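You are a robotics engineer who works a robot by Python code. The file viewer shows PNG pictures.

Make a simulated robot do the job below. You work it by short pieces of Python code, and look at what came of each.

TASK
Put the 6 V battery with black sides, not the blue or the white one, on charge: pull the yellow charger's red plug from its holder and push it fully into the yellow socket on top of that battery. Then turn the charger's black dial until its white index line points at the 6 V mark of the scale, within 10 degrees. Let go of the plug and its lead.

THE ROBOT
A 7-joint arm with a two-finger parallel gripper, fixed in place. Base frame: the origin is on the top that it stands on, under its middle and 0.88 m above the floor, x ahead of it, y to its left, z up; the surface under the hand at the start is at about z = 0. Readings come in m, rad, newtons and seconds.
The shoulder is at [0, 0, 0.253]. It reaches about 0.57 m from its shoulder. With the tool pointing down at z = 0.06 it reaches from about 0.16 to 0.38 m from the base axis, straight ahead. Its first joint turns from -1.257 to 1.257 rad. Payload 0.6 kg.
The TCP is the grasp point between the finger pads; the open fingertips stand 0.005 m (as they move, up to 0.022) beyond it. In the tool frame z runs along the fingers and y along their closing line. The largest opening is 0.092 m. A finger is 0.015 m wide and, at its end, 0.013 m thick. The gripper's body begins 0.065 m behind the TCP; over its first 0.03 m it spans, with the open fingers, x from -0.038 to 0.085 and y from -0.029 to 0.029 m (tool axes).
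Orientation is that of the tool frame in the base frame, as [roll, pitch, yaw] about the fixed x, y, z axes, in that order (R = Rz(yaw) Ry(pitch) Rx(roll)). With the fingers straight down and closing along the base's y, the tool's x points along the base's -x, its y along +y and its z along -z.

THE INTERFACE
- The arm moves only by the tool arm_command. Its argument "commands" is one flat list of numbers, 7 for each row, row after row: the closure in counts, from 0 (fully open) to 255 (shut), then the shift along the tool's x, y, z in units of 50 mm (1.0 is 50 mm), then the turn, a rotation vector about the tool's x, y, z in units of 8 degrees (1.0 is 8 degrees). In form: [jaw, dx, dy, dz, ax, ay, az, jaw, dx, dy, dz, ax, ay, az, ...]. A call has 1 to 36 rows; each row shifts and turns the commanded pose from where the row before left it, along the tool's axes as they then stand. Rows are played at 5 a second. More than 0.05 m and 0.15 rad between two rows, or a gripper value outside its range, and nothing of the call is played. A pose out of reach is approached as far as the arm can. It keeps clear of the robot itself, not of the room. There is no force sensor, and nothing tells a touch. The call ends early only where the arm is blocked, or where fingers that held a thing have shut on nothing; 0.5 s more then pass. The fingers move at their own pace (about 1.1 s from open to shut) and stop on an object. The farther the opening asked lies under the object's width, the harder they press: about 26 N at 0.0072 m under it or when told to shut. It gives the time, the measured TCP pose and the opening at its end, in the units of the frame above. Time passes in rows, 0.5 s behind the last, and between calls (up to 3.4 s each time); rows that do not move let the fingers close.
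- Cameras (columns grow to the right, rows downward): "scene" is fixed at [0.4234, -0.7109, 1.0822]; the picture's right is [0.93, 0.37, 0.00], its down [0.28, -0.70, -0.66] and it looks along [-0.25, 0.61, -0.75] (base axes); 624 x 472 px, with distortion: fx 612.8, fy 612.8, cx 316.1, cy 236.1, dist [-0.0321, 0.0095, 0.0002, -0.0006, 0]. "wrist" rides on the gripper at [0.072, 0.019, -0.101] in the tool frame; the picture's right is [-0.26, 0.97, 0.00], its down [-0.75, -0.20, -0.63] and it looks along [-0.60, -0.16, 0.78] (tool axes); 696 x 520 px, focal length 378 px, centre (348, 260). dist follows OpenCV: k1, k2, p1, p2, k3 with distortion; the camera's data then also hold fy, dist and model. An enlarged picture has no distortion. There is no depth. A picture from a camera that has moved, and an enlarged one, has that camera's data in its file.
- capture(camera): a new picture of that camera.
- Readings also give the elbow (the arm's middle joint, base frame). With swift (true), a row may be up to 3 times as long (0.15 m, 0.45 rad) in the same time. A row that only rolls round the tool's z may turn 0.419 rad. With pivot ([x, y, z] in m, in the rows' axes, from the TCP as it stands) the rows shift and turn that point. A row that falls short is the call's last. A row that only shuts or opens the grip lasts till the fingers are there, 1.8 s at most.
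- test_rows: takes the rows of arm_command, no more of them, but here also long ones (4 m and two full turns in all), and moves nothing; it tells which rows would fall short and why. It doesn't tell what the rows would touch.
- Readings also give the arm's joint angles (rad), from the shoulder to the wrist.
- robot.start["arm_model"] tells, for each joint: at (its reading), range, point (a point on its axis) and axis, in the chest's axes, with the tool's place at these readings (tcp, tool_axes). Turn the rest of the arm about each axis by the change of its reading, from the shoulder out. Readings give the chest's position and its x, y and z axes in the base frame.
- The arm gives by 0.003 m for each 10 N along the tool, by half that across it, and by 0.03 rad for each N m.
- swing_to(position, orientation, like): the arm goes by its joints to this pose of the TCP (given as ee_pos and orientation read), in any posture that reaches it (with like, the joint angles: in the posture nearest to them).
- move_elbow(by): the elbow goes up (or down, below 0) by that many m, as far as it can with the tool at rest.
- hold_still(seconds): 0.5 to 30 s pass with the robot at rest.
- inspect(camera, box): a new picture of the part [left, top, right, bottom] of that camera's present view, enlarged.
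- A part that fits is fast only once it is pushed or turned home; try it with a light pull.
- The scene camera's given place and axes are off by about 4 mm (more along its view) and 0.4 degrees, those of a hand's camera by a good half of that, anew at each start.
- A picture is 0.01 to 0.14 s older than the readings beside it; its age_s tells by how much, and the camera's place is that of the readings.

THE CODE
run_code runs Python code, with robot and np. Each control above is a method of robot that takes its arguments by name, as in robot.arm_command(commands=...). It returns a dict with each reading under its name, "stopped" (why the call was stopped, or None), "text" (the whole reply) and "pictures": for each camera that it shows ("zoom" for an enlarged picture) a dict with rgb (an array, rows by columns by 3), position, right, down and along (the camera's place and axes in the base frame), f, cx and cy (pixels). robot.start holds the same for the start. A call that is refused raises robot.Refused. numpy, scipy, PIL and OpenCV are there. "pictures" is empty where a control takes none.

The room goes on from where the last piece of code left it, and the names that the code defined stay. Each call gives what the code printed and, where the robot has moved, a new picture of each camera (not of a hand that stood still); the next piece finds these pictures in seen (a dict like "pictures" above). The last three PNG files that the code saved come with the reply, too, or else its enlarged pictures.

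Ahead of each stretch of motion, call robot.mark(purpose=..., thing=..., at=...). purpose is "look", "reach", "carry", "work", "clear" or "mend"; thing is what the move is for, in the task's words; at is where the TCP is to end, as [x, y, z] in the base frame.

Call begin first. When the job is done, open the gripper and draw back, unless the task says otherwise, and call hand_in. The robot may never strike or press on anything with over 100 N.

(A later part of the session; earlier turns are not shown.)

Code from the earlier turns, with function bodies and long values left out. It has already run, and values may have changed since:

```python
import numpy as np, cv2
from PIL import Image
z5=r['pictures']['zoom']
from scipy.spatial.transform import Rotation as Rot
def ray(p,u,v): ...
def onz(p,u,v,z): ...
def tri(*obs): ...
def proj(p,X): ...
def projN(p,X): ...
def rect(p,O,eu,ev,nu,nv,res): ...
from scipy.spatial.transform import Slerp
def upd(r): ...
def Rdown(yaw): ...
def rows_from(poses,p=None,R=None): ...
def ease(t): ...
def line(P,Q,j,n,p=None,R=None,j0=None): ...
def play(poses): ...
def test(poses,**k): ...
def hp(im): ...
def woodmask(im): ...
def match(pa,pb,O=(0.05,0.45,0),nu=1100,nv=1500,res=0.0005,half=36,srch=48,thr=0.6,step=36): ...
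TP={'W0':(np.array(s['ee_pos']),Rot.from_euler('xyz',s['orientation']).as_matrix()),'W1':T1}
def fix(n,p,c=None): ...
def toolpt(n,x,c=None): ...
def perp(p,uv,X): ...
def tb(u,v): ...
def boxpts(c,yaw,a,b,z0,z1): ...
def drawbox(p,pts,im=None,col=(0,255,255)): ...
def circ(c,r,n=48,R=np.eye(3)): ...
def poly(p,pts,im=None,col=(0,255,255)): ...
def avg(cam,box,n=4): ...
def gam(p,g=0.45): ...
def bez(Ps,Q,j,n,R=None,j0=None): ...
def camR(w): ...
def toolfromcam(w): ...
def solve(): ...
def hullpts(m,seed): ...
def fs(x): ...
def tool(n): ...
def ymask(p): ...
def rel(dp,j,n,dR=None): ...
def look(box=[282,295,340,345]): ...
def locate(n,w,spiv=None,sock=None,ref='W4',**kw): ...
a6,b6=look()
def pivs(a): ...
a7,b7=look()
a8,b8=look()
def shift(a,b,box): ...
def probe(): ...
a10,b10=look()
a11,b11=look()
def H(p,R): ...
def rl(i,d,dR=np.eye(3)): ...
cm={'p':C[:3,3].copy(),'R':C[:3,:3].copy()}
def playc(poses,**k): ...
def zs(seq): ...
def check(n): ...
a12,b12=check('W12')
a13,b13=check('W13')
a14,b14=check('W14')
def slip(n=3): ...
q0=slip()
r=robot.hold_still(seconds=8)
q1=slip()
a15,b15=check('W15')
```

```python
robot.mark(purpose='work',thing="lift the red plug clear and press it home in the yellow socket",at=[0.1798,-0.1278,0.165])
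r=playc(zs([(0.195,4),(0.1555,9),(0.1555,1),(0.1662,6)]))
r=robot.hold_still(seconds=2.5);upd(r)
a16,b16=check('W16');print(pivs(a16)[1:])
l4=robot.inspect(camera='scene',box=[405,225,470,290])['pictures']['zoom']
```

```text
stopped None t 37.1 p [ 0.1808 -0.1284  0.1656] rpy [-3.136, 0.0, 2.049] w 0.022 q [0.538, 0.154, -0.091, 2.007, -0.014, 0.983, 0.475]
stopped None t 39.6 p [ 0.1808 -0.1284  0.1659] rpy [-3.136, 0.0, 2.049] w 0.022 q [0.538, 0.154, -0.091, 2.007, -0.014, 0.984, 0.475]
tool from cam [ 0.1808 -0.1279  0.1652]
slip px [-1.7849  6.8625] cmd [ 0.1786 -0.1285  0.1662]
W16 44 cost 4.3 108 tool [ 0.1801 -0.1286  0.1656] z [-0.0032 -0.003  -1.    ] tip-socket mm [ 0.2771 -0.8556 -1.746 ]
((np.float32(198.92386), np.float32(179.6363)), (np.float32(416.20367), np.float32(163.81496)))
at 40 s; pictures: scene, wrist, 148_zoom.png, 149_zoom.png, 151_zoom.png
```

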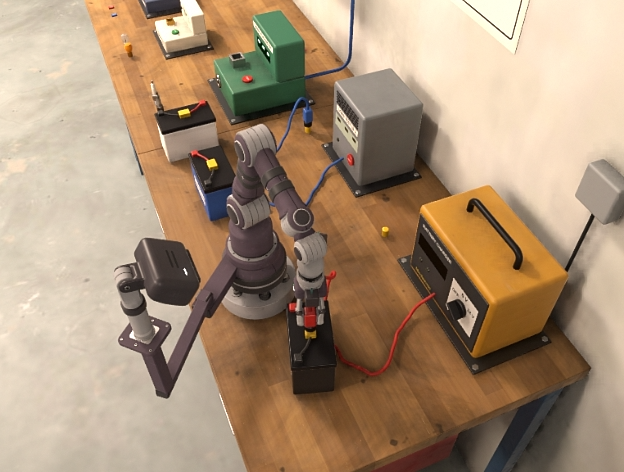

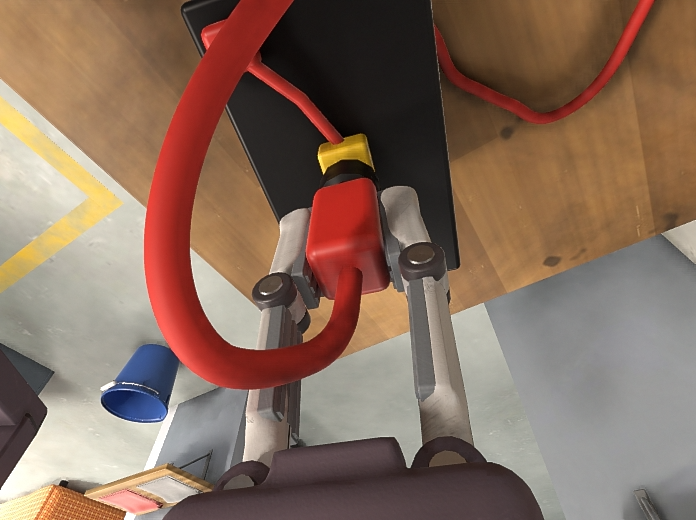

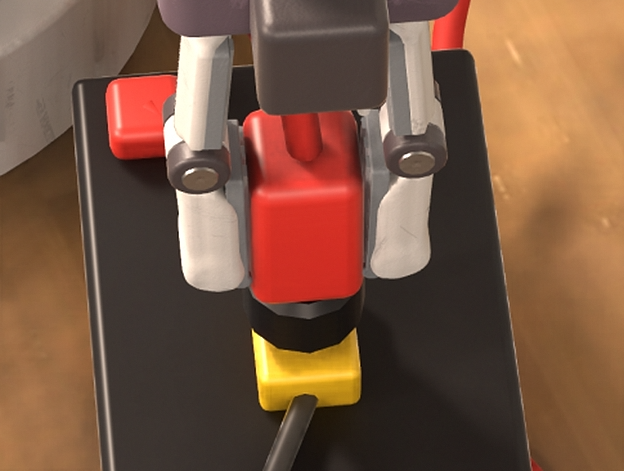

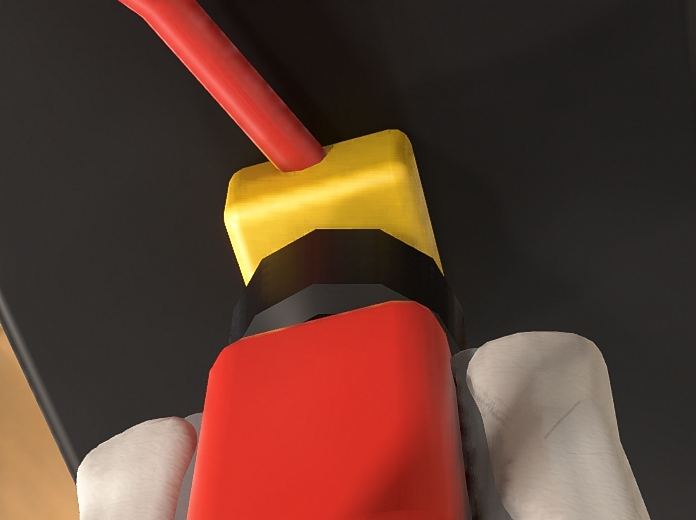

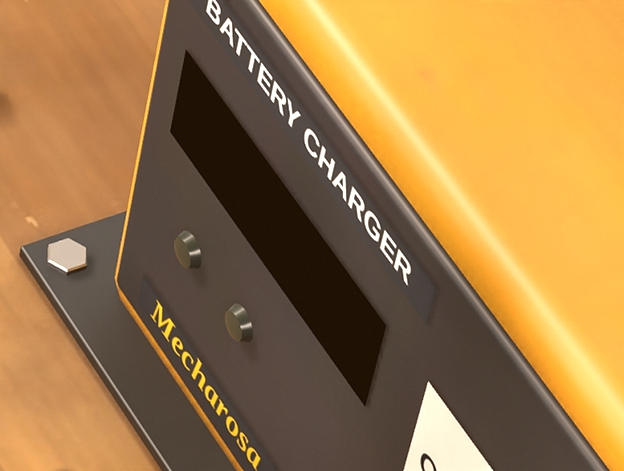

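```python
def tm(a,b,uv,h=22,sr=25):
    u,v=uv;A=np.ascontiguousarray(a['rgb'][v-h:v+h+1,u-h:u+h+1,0]);B=np.ascontiguousarray(b['rgb'][v-h-sr:v+h+sr+1,u-h-sr:u+h+sr+1,0])
    c=cv2.matchTemplate(B,A,cv2.TM_CCOEFF_NORMED);_,mx,_,(i,j)=cv2.minMaxLoc(c)
    i=min(max(i,1),2*sr-1);j=min(max(j,1),2*sr-1)
    du=0.5*(c[j,i-1]-c[j,i+1])/(c[j,i-1]-2*mx+c[j,i+1]);dv=0.5*(c[j-1,i]-c[j+1,i])/(c[j-1,i]-2*mx+c[j+1,i])
    return np.round(np.array([i+du-sr,j+dv-sr],float),2)
for nm,a in [('6',a6),('7',a7),('8',a8),('10',a10),('11',a11),('12',a12),('13',a13),('14',a14),('15',a15),('16',a16)]:
    print(nm,'plug bottom',tm(a8,a,(262,305),14),tm(a8,a,(352,303),12),'plug top',tm(a8,a,(255,132),14),'block',tm(a8,a,(265,403),14),tm(a8,a,(355,398),14),'bat',tm(a8,a,(470,55)),tm(a8,a,(112,85)))
Image.fromarray(np.hstack([cv2.resize(gam(a,0.6)[90:430,200:420],None,fx=2,fy=2,interpolation=cv2.INTER_CUBIC) for a in (a8,a13,a15,a16)])).save('a.png')
```

```text
6 plug bottom [  1.26 -19.29] [  1.73 -19.12] plug top [  2.34 -19.96] block [ 0.04 -0.14] [-0.04 -0.17] bat [-0.2  -0.15] [-0.05 -0.09]
7 plug bottom [0.09 0.03] [0.38 0.31] plug top [0.66 0.07] block [ 0.01 -0.07] [-0.03 -0.08] bat [ 0.03 -0.04] [-0.02 -0.06]
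8 plug bottom [-0.    0.01] [-0. -0.] plug top [-0.   -0.03] block [-0.   -0.01] [-0.   -0.01] bat [-0.  0.] [0. 0.]
10 plug bottom [-0.89 -5.47] [-1.32 -5.32] plug top [-0.57 -6.03] block [-0.01  0.04] [-0.01  0.03] bat [-0.04 -0.01] [0.01 0.  ]
11 plug bottom [ -0.42 -11.51] [ -0.27 -11.33] plug top [  0.77 -12.84] block [-0.01  0.04] [-0.01  0.03] bat [-0.11 -0.02] [0.01 0.  ]
12 plug bottom [-0.14  0.2 ] [0.33 0.44] plug top [ 0.64 -0.21] block [0.03 0.17] [0.1  0.24] bat [0.06 0.2 ] [0.17 0.21]
13 plug bottom [-0.22  0.12] [0.1  0.18] plug top [ 0.1 -0.3] block [0.04 0.21] [0.1  0.29] bat [0.08 0.17] [0.18 0.23]
14 plug bottom [-0.21  0.1 ] [0.06 0.16] plug top [ 0.05 -0.33] block [0.03 0.21] [0.08 0.28] bat [0.08 0.17] [0.18 0.21]
15 plug bottom [-3.72 -5.16] [-3.34 -5.01] plug top [-3.5 -5.7] block [0.03 0.15] [0.03 0.28] bat [0.08 0.19] [0.22 0.21]
16 plug bottom [-0.07 -8.88] [-0.63 -8.77] plug top [-1.13 -9.74] block [0.18 0.65] [0.04 0.75] bat [0.35 0.6 ] [-0.04  0.64]
at 40 s; pictures: a.png
```

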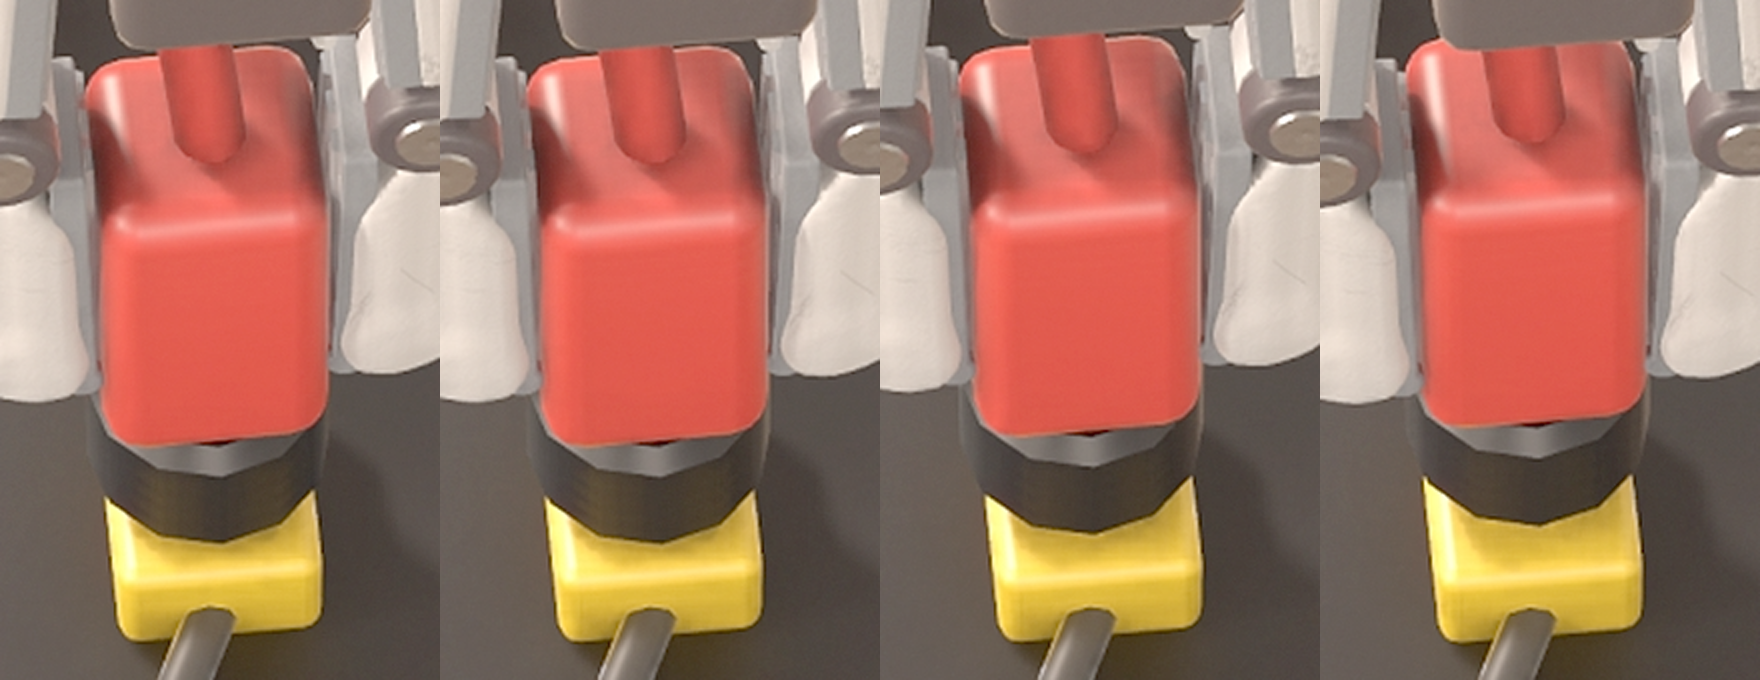

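```python
robot.mark(purpose='work',thing="press the red plug home in the yellow socket",at=[0.1798,-0.1278,0.164])
r=playc(zs([(0.1640,2),(0.1640,3)]))
a17,b17=check('W17');print(pivs(a17)[1:])
for nm,a in [('16',a16),('17',a17)]:
    print(nm,'plug bottom',tm(a8,a,(262,305),14),tm(a8,a,(352,303),12),'plug top',tm(a8,a,(255,132),14),'block',tm(a8,a,(265,403),14))
```

```text
stopped None t 40.7 p [ 0.1784 -0.1277  0.1653] rpy [-3.137, 0.003, 2.051] w 0.022 q [0.538, 0.152, -0.093, 2.021, -0.014, 0.969, 0.475]
tool from cam [ 0.179  -0.1273  0.1642]
slip px [-1.8761  6.9287] cmd [ 0.1786 -0.1285  0.164 ]
W17 44 cost 2.7 108 tool [ 0.1793 -0.1282  0.1636] z [-0.0012 -0.0041 -1.    ] tip-socket mm [-0.4546 -0.5244 -3.7533]
((np.float32(195.689), np.float32(182.91338)), (np.float32(412.56082), np.float32(166.8178)))
16 plug bottom [-0.07 -8.88] [-0.63 -8.77] plug top [-1.13 -9.74] block [0.18 0.65]
17 plug bottom [-3.27 -5.59] [-3.56 -5.54] plug top [-4.72 -5.9 ] block [0.15 0.59]
at 41 s; pictures: scene, wrist, 154_zoom.png, 155_zoom.png
```

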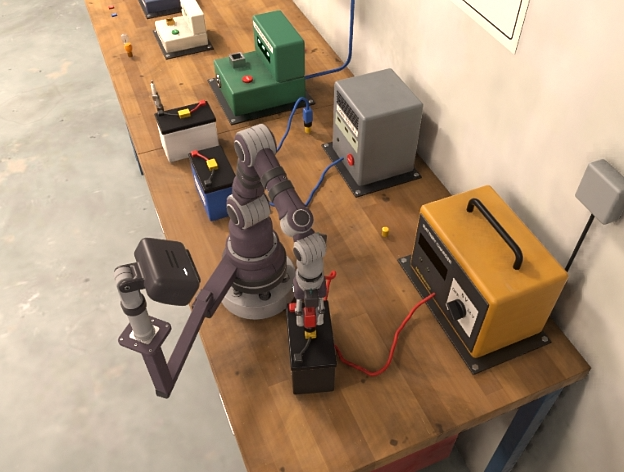

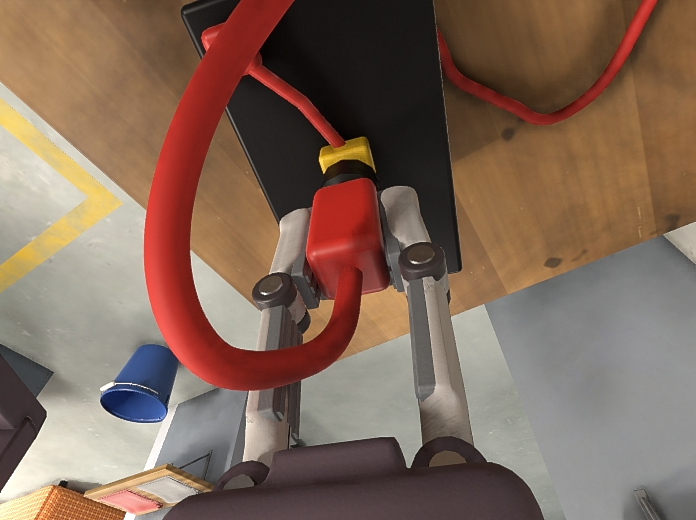

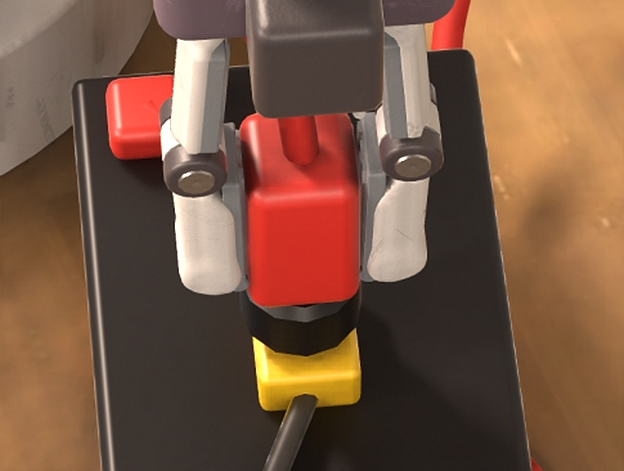

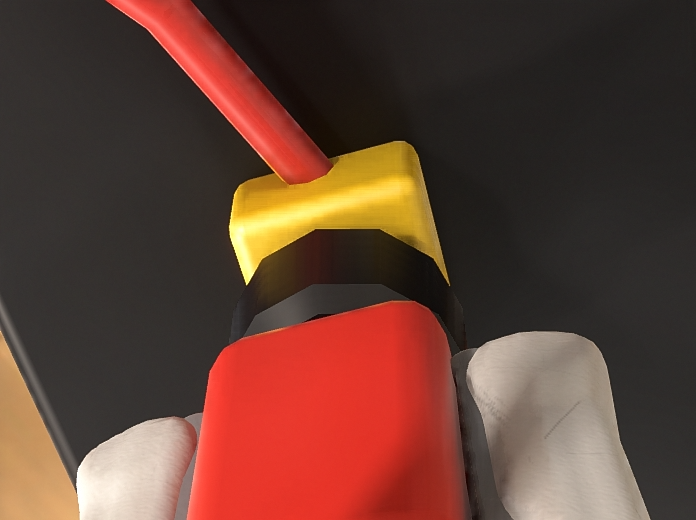

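```python
robot.mark(purpose='work',thing="lift the red plug clear and press it home in the yellow socket",at=[0.1798,-0.1278,0.1626])
r=playc(zs([(0.192,4),(0.1563,9),(0.1563,1)]))
a18,b18=check('W18');print(pivs(a18)[1:])
def rep(nm,a): print(nm,'plug bottom',tm(a8,a,(262,305),14),tm(a8,a,(352,303),12),'plug top',tm(a8,a,(255,132),14),'block',tm(a8,a,(265,403),14))
rep('18',a18)
```

```text
stopped None t 43.6 p [ 0.1809 -0.1292  0.1625] rpy [-3.135, 0.001, 2.051] w 0.022 q [0.532, 0.161, -0.094, 2.018, -0.014, 0.965, 0.476]
tool from cam [ 0.1802 -0.1268  0.163 ]
slip px [-2.1874  7.199 ] cmd [ 0.1786 -0.1285  0.1563]
W18 44 cost 4.7 108 tool [ 0.1803 -0.1286  0.1626] z [-0.0036 -0.0048 -1.    ] tip-socket mm [ 0.3922 -0.9178 -4.7774]
((np.float32(199.83832), np.float32(188.91795)), (np.float32(417.04047), np.float32(173.18532)))
18 plug bottom [ 0.36 -0.1 ] [0.07 0.25] plug top [-0.4  -0.11] block [ 0.23 -0.09]
at 44 s; pictures: scene, wrist, 159_zoom.png, 160_zoom.png
```

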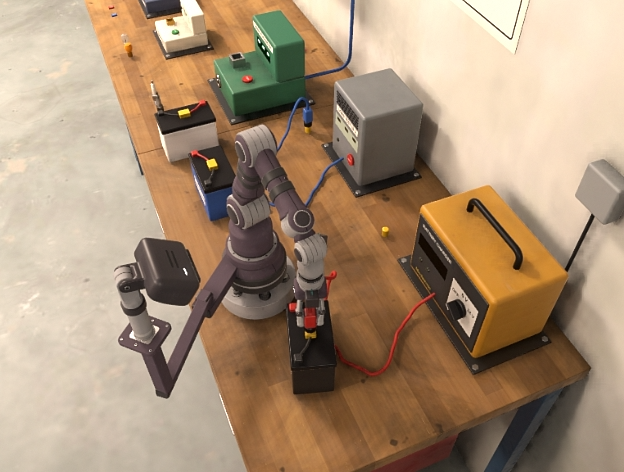

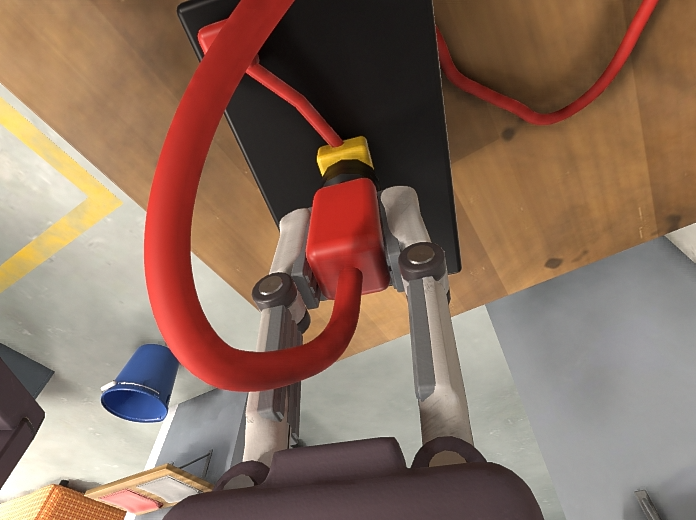

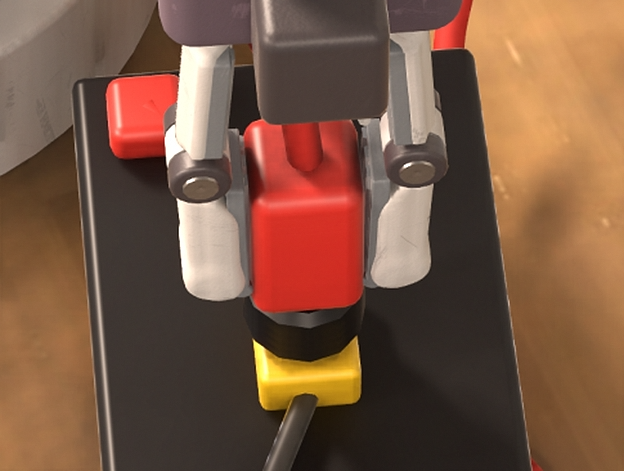

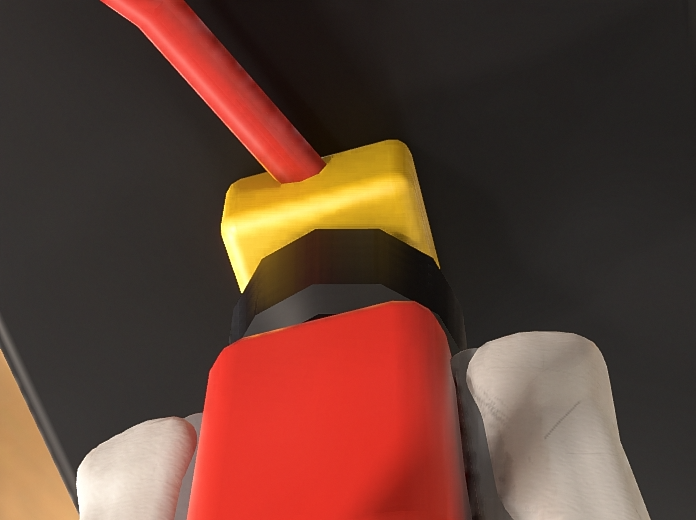

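```python
robot.mark(purpose='work',thing="light test pull on the red plug",at=[0.1803,-0.1286,0.1635])
r=playc(line([0.1790,-0.1287,0.1637],cm['R'],255,5,p=cm['p'],R=cm['R']))
r=robot.hold_still(seconds=1.5);upd(r)
a19,b19=check('W19');print(pivs(a19)[1:]);rep('19',a19)
```

```text
stopped None t 44.8 p [ 0.1808 -0.1293  0.1625] rpy [-3.137, 0.001, 2.05] w 0.022 q [0.534, 0.159, -0.094, 2.018, -0.016, 0.965, 0.475]
stopped None t 46.3 p [ 0.1807 -0.1293  0.1625] rpy [-3.137, 0.001, 2.05] w 0.022 q [0.534, 0.159, -0.094, 2.018, -0.016, 0.965, 0.475]
tool from cam [ 0.1801 -0.1268  0.1629]
slip px [-1.4322  7.1797] cmd [ 0.179  -0.1287  0.1637]
W19 44 cost 3.8 108 tool [ 0.1802 -0.1287  0.1626] z [-0.0026 -0.0043 -1.    ] tip-socket mm [ 0.3517 -0.9519 -4.798 ]
((np.float32(199.20789), np.float32(189.28415)), (np.float32(416.21283), np.float32(173.24527)))
19 plug bottom [-0.06  0.16] [-0.38  0.03] plug top [-1.05  0.28] block [0.   0.07]
at 46 s; pictures: scene, wrist, 165_zoom.png, 166_zoom.png
```

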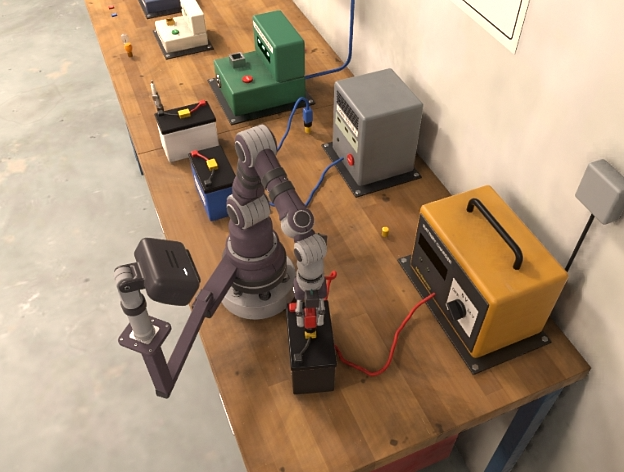

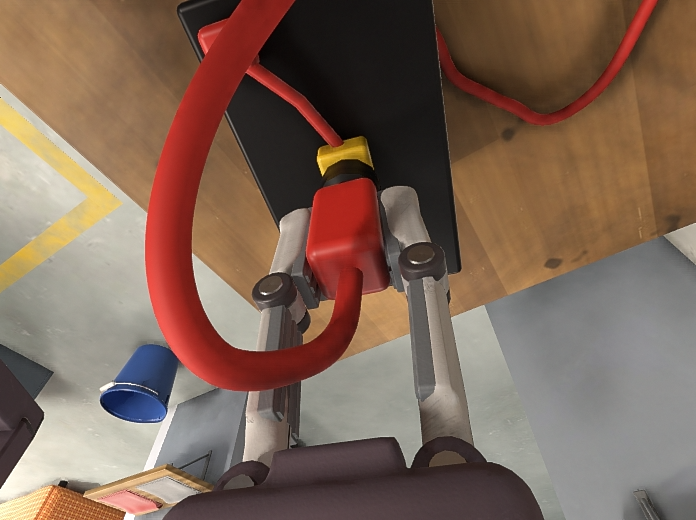

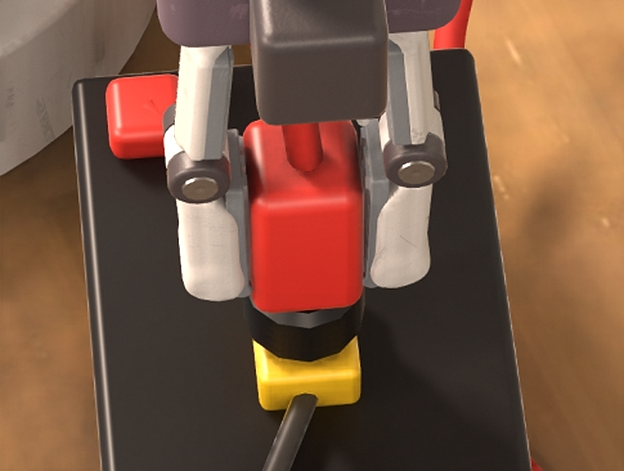

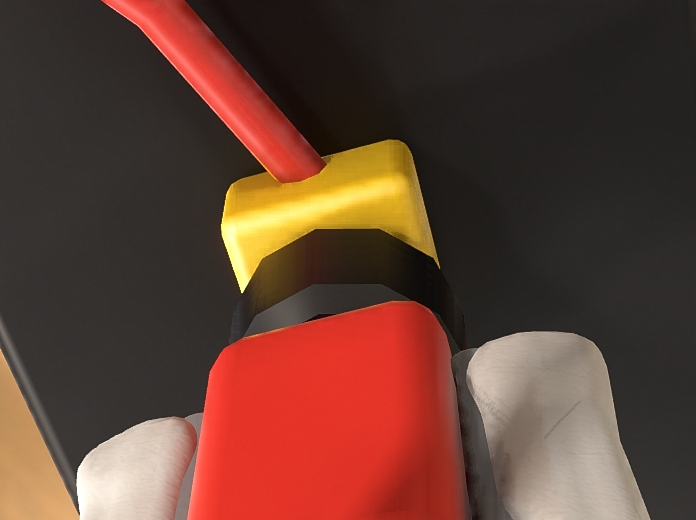

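```python
robot.mark(purpose='clear',thing="let go of the red plug",at=[0.1802,-0.1287,0.1626])
P=np.array([0.1790,-0.1287,0.1628])
r=playc([(P,cm['R'],255),(P,cm['R'],125)])
a20,b20=look();rep('20',a20)
d1=avg('scene',[435,272,485,342],2)
```

```text
stopped None t 47.4 p [ 0.1781 -0.1299  0.163 ] rpy [-3.137, 0.001, 2.05] w 0.0468 q [0.536, 0.161, -0.098, 2.025, -0.016, 0.958, 0.471]
tool from cam [ 0.1789 -0.1277  0.1611]
20 plug bottom [-0.82 -0.95] [-0.25  0.09] plug top [-3.55  3.24] block [0.06 0.06]
at 47 s; pictures: scene, wrist, 171_zoom.png, 172_zoom.png, 173_zoom.png
```

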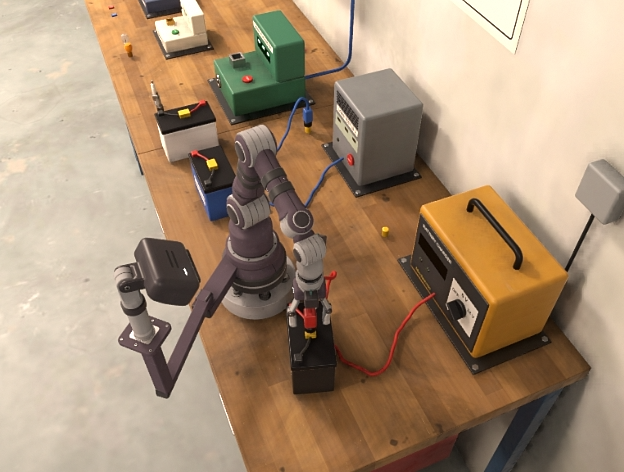

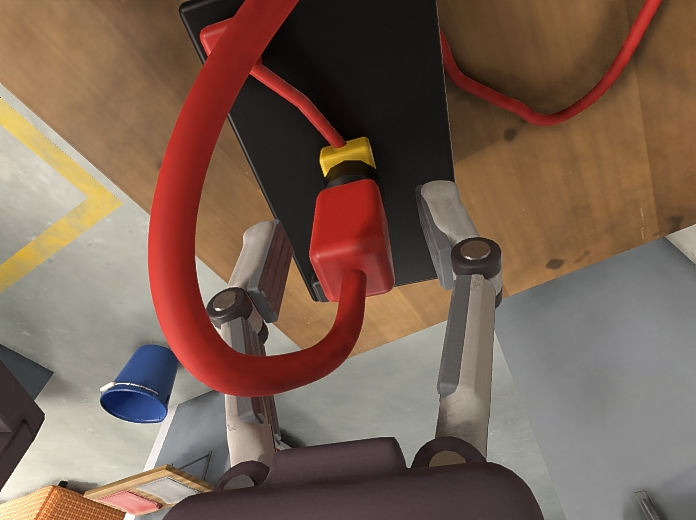

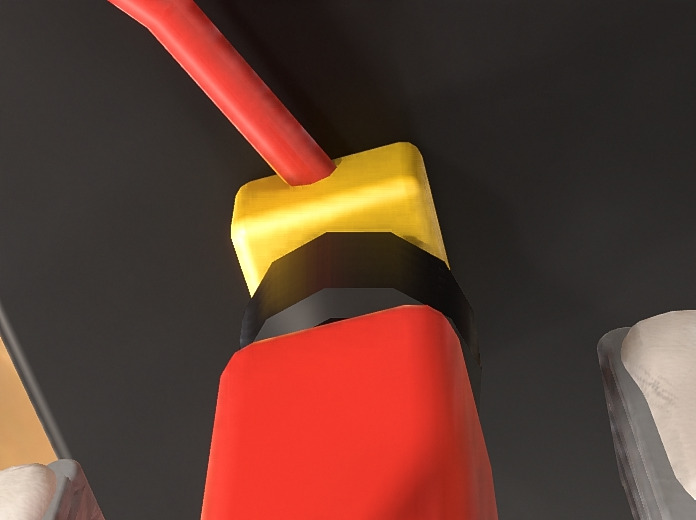

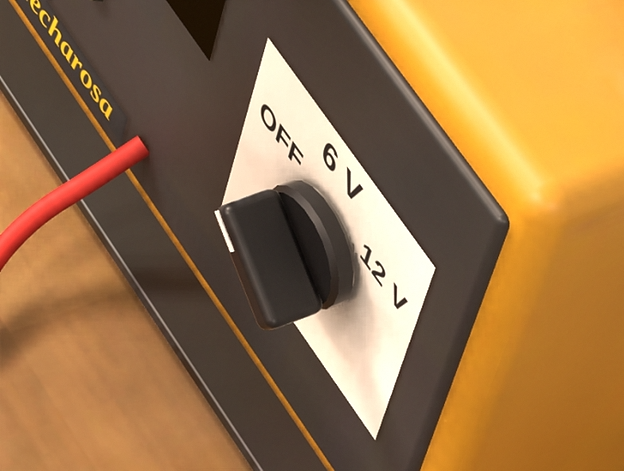

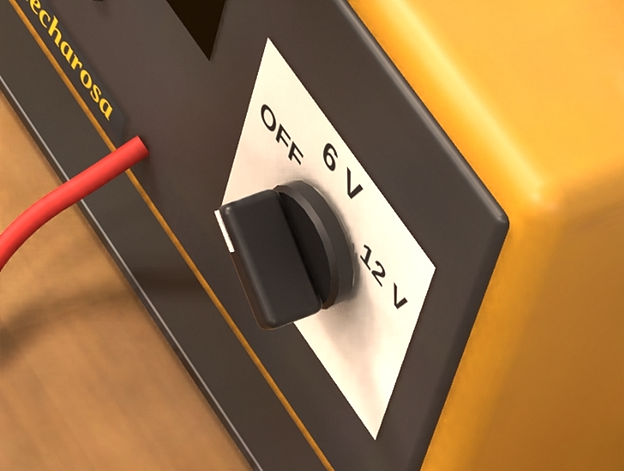

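```python
D1=fix('S',d1);Z5=fix('W0',z5)
TL,e1=tri((D1,267,38),(Z5,484,273));TR,e2=tri((D1,435,268),(Z5,224,517));print(TL,e1,TR,e2)
Io,e1=tri((D1,217,211),(Z5,264,200));Ii,e2=tri((D1,232,251),(Z5,229,213));print(Io,e1,Ii,e2)
eu=TR-TL;eu[2]=0;eu/=np.linalg.norm(eu);ez=np.array([0,0,1.]);en=np.cross(eu,ez);print('right',eu,'normal',en,np.degrees(np.arctan2(-en[1],-en[0])))
def onpl(p,u,v,O,n):
    o,d=ray(p,u,v);return o+d*((O-o)@n)/(d@n)
BR=onpl(D1,375,439,TL,en);BL=onpl(Z5,394,23,TL,en);print(BR,BL)
DC=(TL+TR+BL+BR)/4;print('centre',DC)
for X in (Io,Ii): print((X-DC)@eu,(X-DC)@ez,(X-DC)@en)
ims=[]
for p in (D1,Z5):
    row=[]
    for off in (0,0.008,(Io-DC)@en):
        im=rect(p,DC+off*en-0.05*eu+0.05*ez,eu,-ez,500,500,0.0002);cv2.line(im,(250,0),(250,500),(0,255,255));cv2.line(im,(0,250),(500,250),(0,255,255));row.append(im)
    ims.append(np.hstack(row))
Image.fromarray(np.vstack(ims)).save('a.png')
```

```text
[0.3987 0.0709 0.1441] [0.24, 0.24] [0.4606 0.0092 0.1441] [0.07, 0.07]
[0.3994 0.032  0.1094] [0.29, 0.29] [0.4066 0.0241 0.1035] [0.15, 0.15]
right [ 0.7082 -0.7061  0.    ] normal [-0.7061 -0.7082  0.    ] 45.08484276049094
[0.4605 0.0093 0.057 ] [0.3985 0.0711 0.0583]
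centre [0.4296 0.0401 0.1009]
-0.015652387644429562 0.008464796309760325 0.02703834450600814
-0.004956619569450348 0.002600676927653159 0.0275054006268849
at 47 s; pictures: a.png
```

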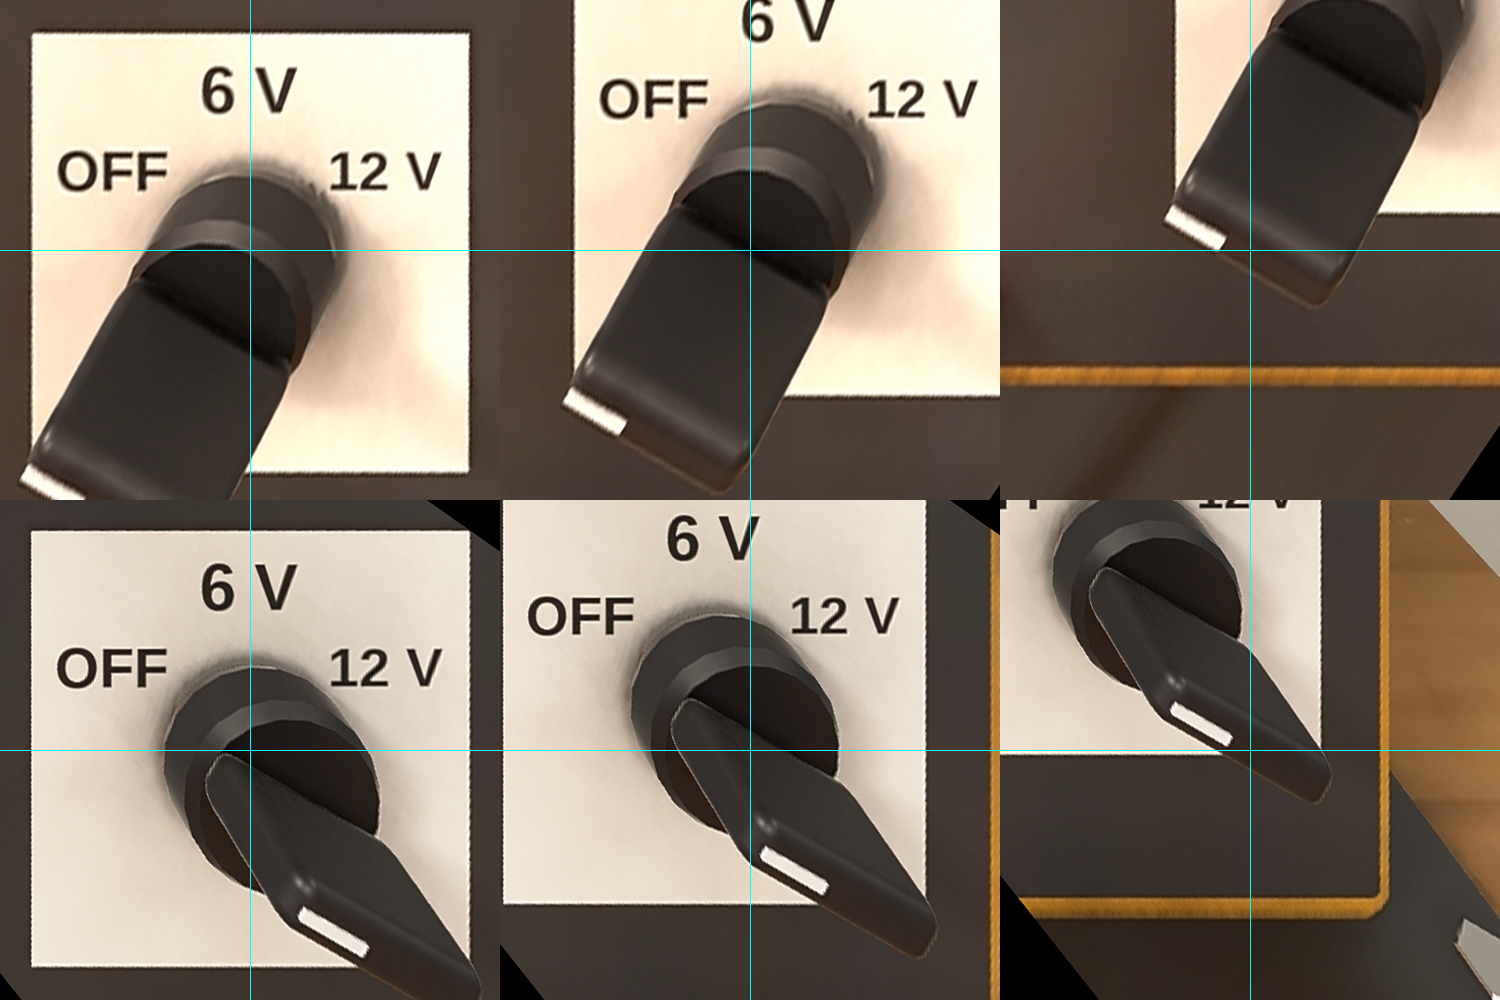

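```python
def dialpose(th,al=30,back=0.0,DC_=None):
    c=DC if DC_ is None else DC_
    th,al=np.radians(th),np.radians(al);b=np.sin(th)*eu+np.cos(th)*ez
    z=-(np.cos(al)*en+np.sin(al)*b);x=-(np.cos(al)*b-np.sin(al)*en);R=np.array([x,np.cross(z,x),z]).T
    return c+0.0205*en-(0.0145+back)*z,R
def path1(al):
    Pp,Rp=dialpose(-61,al,0.045);p0=cm['p'];R0=cm['R']
    Ps=np.array([p0,p0+[0,0,0.09],p0+[0,0,0.15],[0.30,-0.08,0.24],Pp-0.03*Rp[:,2]+[0,0,0.02],Pp]);n=22;sl=Slerp([0,1],Rot.from_matrix([R0,Rp]));out=[]
    for i in range(1,n+1):
        t=ease(i/n);A=Ps.copy()
        while len(A)>1:A=A[:-1]*(1-t)+A[1:]*t
        u=np.clip((i/n-0.27)/0.73,0,1);u=0.6*ease(u)+0.4*u
        out.append((A[0],sl(u).as_matrix(),round(125+(150-125)*u)))
    return out
for al in (25,30,35):
    ps=path1(al);Pg,Rg=dialpose(-61,al)
    print(al,Pg,Pg-0.184*Rg[:,2],dialpose(0,al)[0]-0.184*dialpose(0,al)[1][:,2])
    test(ps+[(Pg,Rg,150)]+[(*dialpose(t,al),255) for t in np.linspace(-53,5,8)],p=cm['p'],R=cm['R'])
ps=path1(30);rw=np.array(rows_from(ps,cm['p'],cm['R'])).reshape(-1,7)
for (P,Q,j),x in zip(ps,rw): print(P,'wrist',P-0.184*Q[:,2],'cam',P+Q@[0.095,0.02,-0.08],round(np.linalg.norm(x[1:4])*.05,3),round(np.radians(np.linalg.norm(x[4:])*8),3))
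e1=robot.inspect(camera='scene',box=[260,240,400,390])['pictures']['zoom']
```

```text
25 [0.402  0.0201 0.1039] [ 0.2361 -0.05    0.1416] [ 0.2881 -0.1018  0.1848]
every row is in reach
30 [0.4017 0.0212 0.1044] [ 0.2322 -0.0349  0.149 ] [ 0.2937 -0.0962  0.2001]
every row is in reach
35 [0.4016 0.0223 0.1049] [ 0.2298 -0.0193  0.1561] [ 0.3003 -0.0896  0.2148]
every row is in reach
[ 0.179  -0.1287  0.1655] wrist [ 0.1794 -0.1282  0.3495] cam [ 0.1528 -0.0351  0.2453] 0.003 0.0
[ 0.179  -0.1287  0.1731] wrist [ 0.1795 -0.1282  0.3571] cam [ 0.1528 -0.0351  0.2529] 0.008 0.0
[ 0.1791 -0.1286  0.1847] wrist [ 0.1796 -0.1282  0.3687] cam [ 0.153  -0.035   0.2646] 0.012 0.0
[ 0.1797 -0.1284  0.1991] wrist [ 0.1802 -0.1279  0.3831] cam [ 0.1535 -0.0348  0.2789] 0.014 0.0
[ 0.1813 -0.1277  0.2147] wrist [ 0.1817 -0.1272  0.3987] cam [ 0.1551 -0.0341  0.2946] 0.016 0.0
[ 0.1847 -0.1261  0.2298] wrist [ 0.1848 -0.1253  0.4138] cam [ 0.1581 -0.0324  0.3094] 0.016 0.004
[ 0.1907 -0.1231  0.2425] wrist [ 0.1846 -0.1144  0.4262] cam [ 0.1553 -0.0281  0.3169] 0.014 0.086
[ 0.1999 -0.1183  0.2511] wrist [ 0.1846 -0.0993  0.4335] cam [ 0.1527 -0.0227  0.3179] 0.014 0.118
[ 0.2126 -0.1111  0.2544] wrist [ 0.1847 -0.081   0.4337] cam [ 0.1513 -0.0171  0.3111] 0.015 0.146
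[ 0.2284 -0.1014  0.2517] wrist [ 0.1848 -0.0607  0.4258] cam [ 0.1519 -0.012   0.2962] 0.019 0.169
[ 0.2465 -0.0894  0.2432] wrist [ 0.1845 -0.04    0.4093] cam [ 0.155  -0.0086  0.2737] 0.023 0.187
[ 0.2656 -0.0754  0.2298] wrist [ 0.1835 -0.0207  0.385 ] cam [ 0.1608 -0.0077  0.2452] 0.027 0.201
[ 0.2845 -0.0604  0.2128] wrist [ 0.1817 -0.0046  0.3548] cam [ 0.1694 -0.0097  0.2132] 0.03 0.21
[ 0.302  -0.0452  0.1939] wrist [0.1795 0.0066 0.3211] cam [ 0.1806 -0.015   0.1805] 0.03 0.215
[ 0.3172 -0.0308  0.1751] wrist [0.1773 0.0122 0.2865] cam [ 0.1942 -0.0232  0.1498] 0.028 0.215
[ 0.3298 -0.0184  0.1578] wrist [0.1758 0.0119 0.2538] cam [ 0.2098 -0.0338  0.1235] 0.025 0.21
[ 0.3398 -0.0084  0.1432] wrist [0.1756 0.0063 0.2251] cam [ 0.2266 -0.0459  0.1029] 0.02 0.201
[ 0.3474 -0.0011  0.1319] wrist [ 0.1771 -0.0035  0.2016] cam [ 0.244  -0.0583  0.0887] 0.015 0.187
[0.353  0.0035 0.1239] wrist [ 0.1801 -0.0156  0.1839] cam [ 0.2609 -0.0702  0.0802] 0.011 0.168
[0.357  0.006  0.1189] wrist [ 0.1841 -0.0283  0.1716] cam [ 0.2762 -0.0805  0.0765] 0.007 0.145
[0.3595 0.0072 0.1162] wrist [ 0.188  -0.0397  0.1639] cam [ 0.2886 -0.0887  0.076 ] 0.004 0.117
[0.3603 0.0075 0.1153] wrist [ 0.1908 -0.0486  0.1599] cam [ 0.2971 -0.0945  0.0773] 0.001 0.084
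at 47 s; pictures: scene, wrist, 178_zoom.png
```

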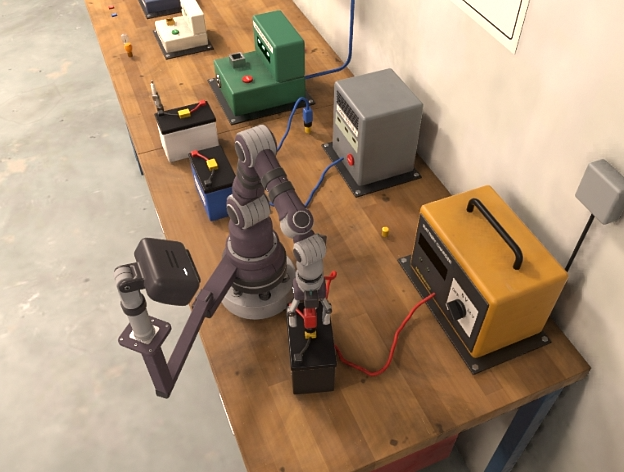

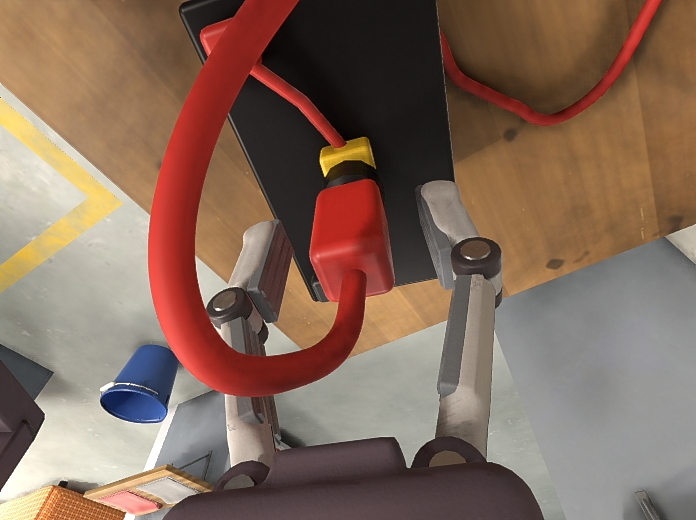

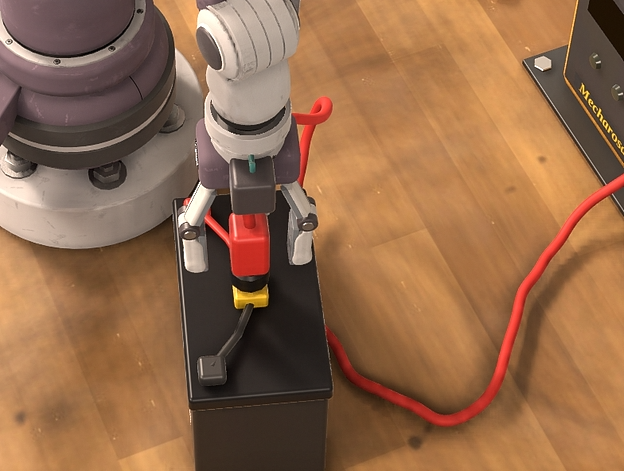

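```python
W20=seen['wrist'];TP['W20']=toolfromcam(W20)
lead=np.array([[0.18,-0.128,0.13],[0.18,-0.128,0.19],[0.163,-0.115,0.213],[0.141,-0.097,0.205],[0.149,-0.065,0.171],[0.175,0.0,0.09],[0.17,0.03,0.04],[0.2,-0.04,0.005]])
def dens(L): return np.concatenate([np.linspace(L[i],L[i+1],12) for i in range(len(L)-1)])
SPH=[([0,sg*0.028,z],0.013) for sg in(-1,1) for z in (0.008,-0.02,-0.045)]+[([0,0,-0.085],0.04),([0,0,-0.12],0.033),([0,0,-0.15],0.033),([0,0,-0.184],0.04),([0.05,0.01,-0.1],0.03),([0.08,0.02,-0.105],0.035)]
def dbox(X,c,yaw,h):
    d=np.abs(Rot.from_euler('z',-yaw,degrees=True).apply(X-np.array(c)))-h;return np.linalg.norm(np.maximum(d,0))
def clear(P,Q):
    L=dens(lead);o=[]
    for c,r in SPH:
        X=P+Q@np.array(c,float)
        o.append([np.linalg.norm(L-X,axis=1).min()-r-0.0035,dbox(X,[0.1785,-0.128,0.054],-62,[0.072,0.041,0.054])-r,dbox(X,DC-0.075*eu-0.1*en,-45,[0.145,0.1,0.11])-r,X[2]-r])
    return np.min(o,0)
def path1(al,Pw,n=29):
    _,Rp=dialpose(-61,al);p0=cm['p'];R0=cm['R']
    Ps=np.array([p0,p0+[0,0,0.11],p0+[0.0,-0.01,0.17],[0.30,-0.09,0.28],Pw+[-0.02,-0.01,0.06],Pw]);sl=Slerp([0,1],Rot.from_matrix([R0,Rp]));out=[]
    v=np.array([0]*5+[.25,.55,.85]+[1]*(n-11)+[.85,.55,.25]);us=np.cumsum(v)/v.sum()
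    for i in range(1,n+1):
        t=0.5*ease(i/n)+0.5*i/n;A=Ps.copy()
        while len(A)>1:A=A[:-1]*(1-t)+A[1:]*t
        u=min(1,us[i-1]);out.append((A[0],sl(u).as_matrix(),round(125+(160-125)*u)))
    return out
Pg,Rg=dialpose(-61,30);Pp=Pg+0.022*en;Pw=Pp+[-0.003,-0.003,0.09]
ps=path1(30,Pw);ps2=line(Pp,Rg,160,6,p=Pw,R=Rg)+[(Pg,Rg,160)]+[(*dialpose(t,30),255) for t in np.linspace(-53,5,8)]
rw=np.array(rows_from(ps+ps2,cm['p'],cm['R'])).reshape(-1,7)
for (P,Q,j),x in zip(ps+ps2,rw): print(P,clear(P,Q),round(np.linalg.norm(x[1:4])*.05,3),round(np.radians(np.linalg.norm(x[4:])*8),3))
test(ps+ps2[5:7]+ps2[8::2],p=cm['p'],R=cm['R'])
```

```text
[ 0.179  -0.1287  0.1731] [0.0063 0.044  0.2268 0.152 ] 0.01 0.0
[ 0.1791 -0.1288  0.1846] [0.0101 0.0555 0.23   0.1635] 0.012 0.0
[ 0.1793 -0.129   0.1971] [0.0105 0.068  0.2339 0.176 ] 0.012 0.0
[ 0.1799 -0.1291  0.21  ] [0.0098 0.0809 0.2383 0.1889] 0.013 0.0
[ 0.181 -0.129  0.223] [0.0108 0.0939 0.2427 0.2019] 0.013 0.0
[ 0.1829 -0.1288  0.2356] [0.015  0.1066 0.2475 0.2146] 0.013 0.031
[ 0.1858 -0.1281  0.2474] [0.0222 0.1184 0.252  0.2264] 0.012 0.069
[ 0.19   -0.1269  0.2581] [0.0311 0.129  0.2497 0.237 ] 0.011 0.106
[ 0.1955 -0.125   0.2672] [0.0403 0.1384 0.2458 0.2464] 0.011 0.125
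[ 0.2026 -0.1221  0.2747] [0.0493 0.146  0.2404 0.2537] 0.011 0.125
[ 0.2112 -0.1184  0.2803] [0.0583 0.152  0.2332 0.2589] 0.011 0.125
[ 0.2213 -0.1135  0.284 ] [0.0674 0.1566 0.2241 0.2621] 0.012 0.125
[ 0.2327 -0.1076  0.2858] [0.0771 0.16   0.2131 0.2632] 0.013 0.125
[ 0.2453 -0.1006  0.2857] [0.0878 0.1623 0.2003 0.2623] 0.014 0.125
[ 0.2588 -0.0926  0.284 ] [0.0898 0.1643 0.1859 0.2596] 0.016 0.125
[ 0.2727 -0.0838  0.2808] [0.0793 0.1621 0.1703 0.2554] 0.017 0.125
[ 0.2868 -0.0744  0.2763] [0.0689 0.1485 0.1539 0.2498] 0.018 0.125
[ 0.3006 -0.0646  0.2708] [0.0596 0.1343 0.1372 0.2419] 0.018 0.125
[ 0.3139 -0.0547  0.2645] [0.052  0.1202 0.1207 0.2281] 0.018 0.125
[ 0.3263 -0.045   0.2576] [0.0468 0.107  0.1049 0.2145] 0.017 0.125
[ 0.3377 -0.0358  0.2504] [0.0446 0.0951 0.0904 0.2014] 0.016 0.125
[ 0.3477 -0.0272  0.2428] [0.0454 0.0847 0.0776 0.189 ] 0.015 0.125
[ 0.3564 -0.0197  0.2352] [0.0485 0.0762 0.067  0.1776] 0.014 0.125
[ 0.3637 -0.0132  0.2277] [0.0514 0.0698 0.0587 0.1673] 0.012 0.125
[ 0.3698 -0.0078  0.2202] [0.0557 0.0657 0.0523 0.1582] 0.011 0.125
[ 0.3746 -0.0037  0.213 ] [0.058  0.0639 0.0475 0.1506] 0.01 0.125
[ 0.3783 -0.0006  0.2063] [0.0482 0.0638 0.0439 0.1443] 0.008 0.106
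[0.3811 0.0014 0.2   ] [0.0426 0.064  0.0413 0.1389] 0.007 0.069
[0.3832 0.0026 0.1944] [0.0404 0.0634 0.0393 0.1338] 0.006 0.031
[0.3834 0.0028 0.1877] [0.0389 0.0597 0.0389 0.1271] 0.007 0.0
[0.384  0.0034 0.1711] [0.0357 0.0519 0.0381 0.1105] 0.017 0.0
[0.3847 0.0041 0.1494] [0.0276 0.0459 0.0371 0.0888] 0.022 0.0
[0.3854 0.0048 0.1277] [0.0208 0.0302 0.0361 0.0671] 0.022 0.0
[0.386  0.0054 0.1111] [0.017  0.0157 0.0353 0.0505] 0.017 0.0
[0.3862 0.0056 0.1044] [0.0159 0.0103 0.035  0.0438] 0.007 0.0
[0.4017 0.0212 0.1044] [0.0292 0.0248 0.013  0.0438] 0.022 0.0
[0.4021 0.0208 0.1053] [0.0378 0.0343 0.013  0.0442] 0.001 0.14
[0.4026 0.0203 0.1061] [0.0475 0.0441 0.013  0.0451] 0.001 0.145
[0.4032 0.0197 0.1067] [0.0578 0.0533 0.013  0.0464] 0.001 0.145
[0.4038 0.0191 0.1073] [0.06   0.0615 0.013  0.0481] 0.001 0.145
[0.4045 0.0184 0.1077] [0.0623 0.0633 0.013  0.0501] 0.001 0.145
[0.4052 0.0177 0.108 ] [0.0665 0.0626 0.013  0.0525] 0.001 0.145
[0.4059 0.017  0.1081] [0.0723 0.0621 0.013  0.0552] 0.001 0.145
[0.4067 0.0162 0.1081] [0.0795 0.0617 0.013  0.0581] 0.001 0.145
every row is in reach
at 47 s; pictures: scene, wrist
```

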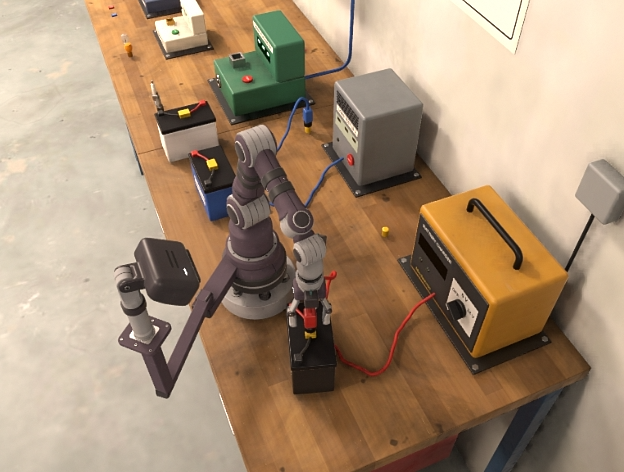

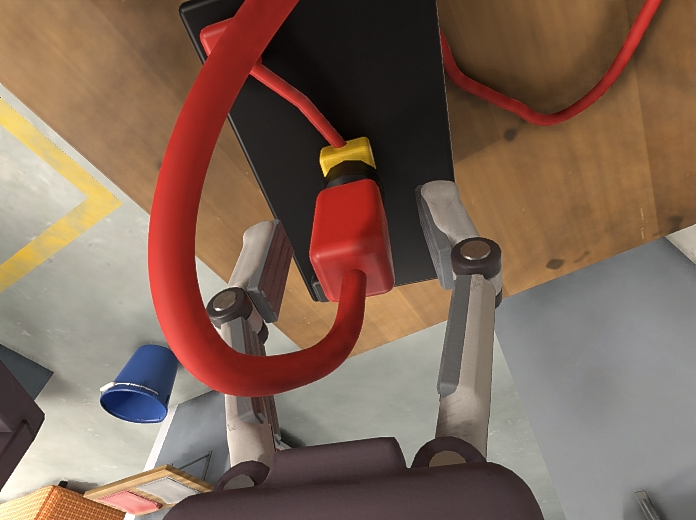

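```python
robot.mark(purpose='reach',thing="the charger's black dial",at=Pw.tolist())
r=playc(ps)
print(cm['p'],Rot.from_matrix(cm['R']).as_euler('xyz'),r['elbow'])
e2=robot.inspect(camera='scene',box=[260,210,480,390])['pictures']['zoom']
a21=robot.inspect(camera='scene',box=[282,295,340,345])['pictures']['zoom'];rep('21',a21)
```

```text
stopped None t 53.7 p [0.3836 0.0032 0.1939] rpy [-1.837, 0.432, -1.371] w 0.0348 q [0.499, 0.661, 0.113, 2.119, -0.874, -0.616, -2.023]
[0.3832 0.0026 0.1944] [-1.8412  0.4333 -1.3674] [0.1185, -0.0616, 0.3889]
21 plug bottom [-1.1  -0.84] [-0.15  0.11] plug top [ 0.29 -0.57] block [0.08 0.06]
at 54 s; pictures: scene, wrist, 183_zoom.png, 184_zoom.png
```

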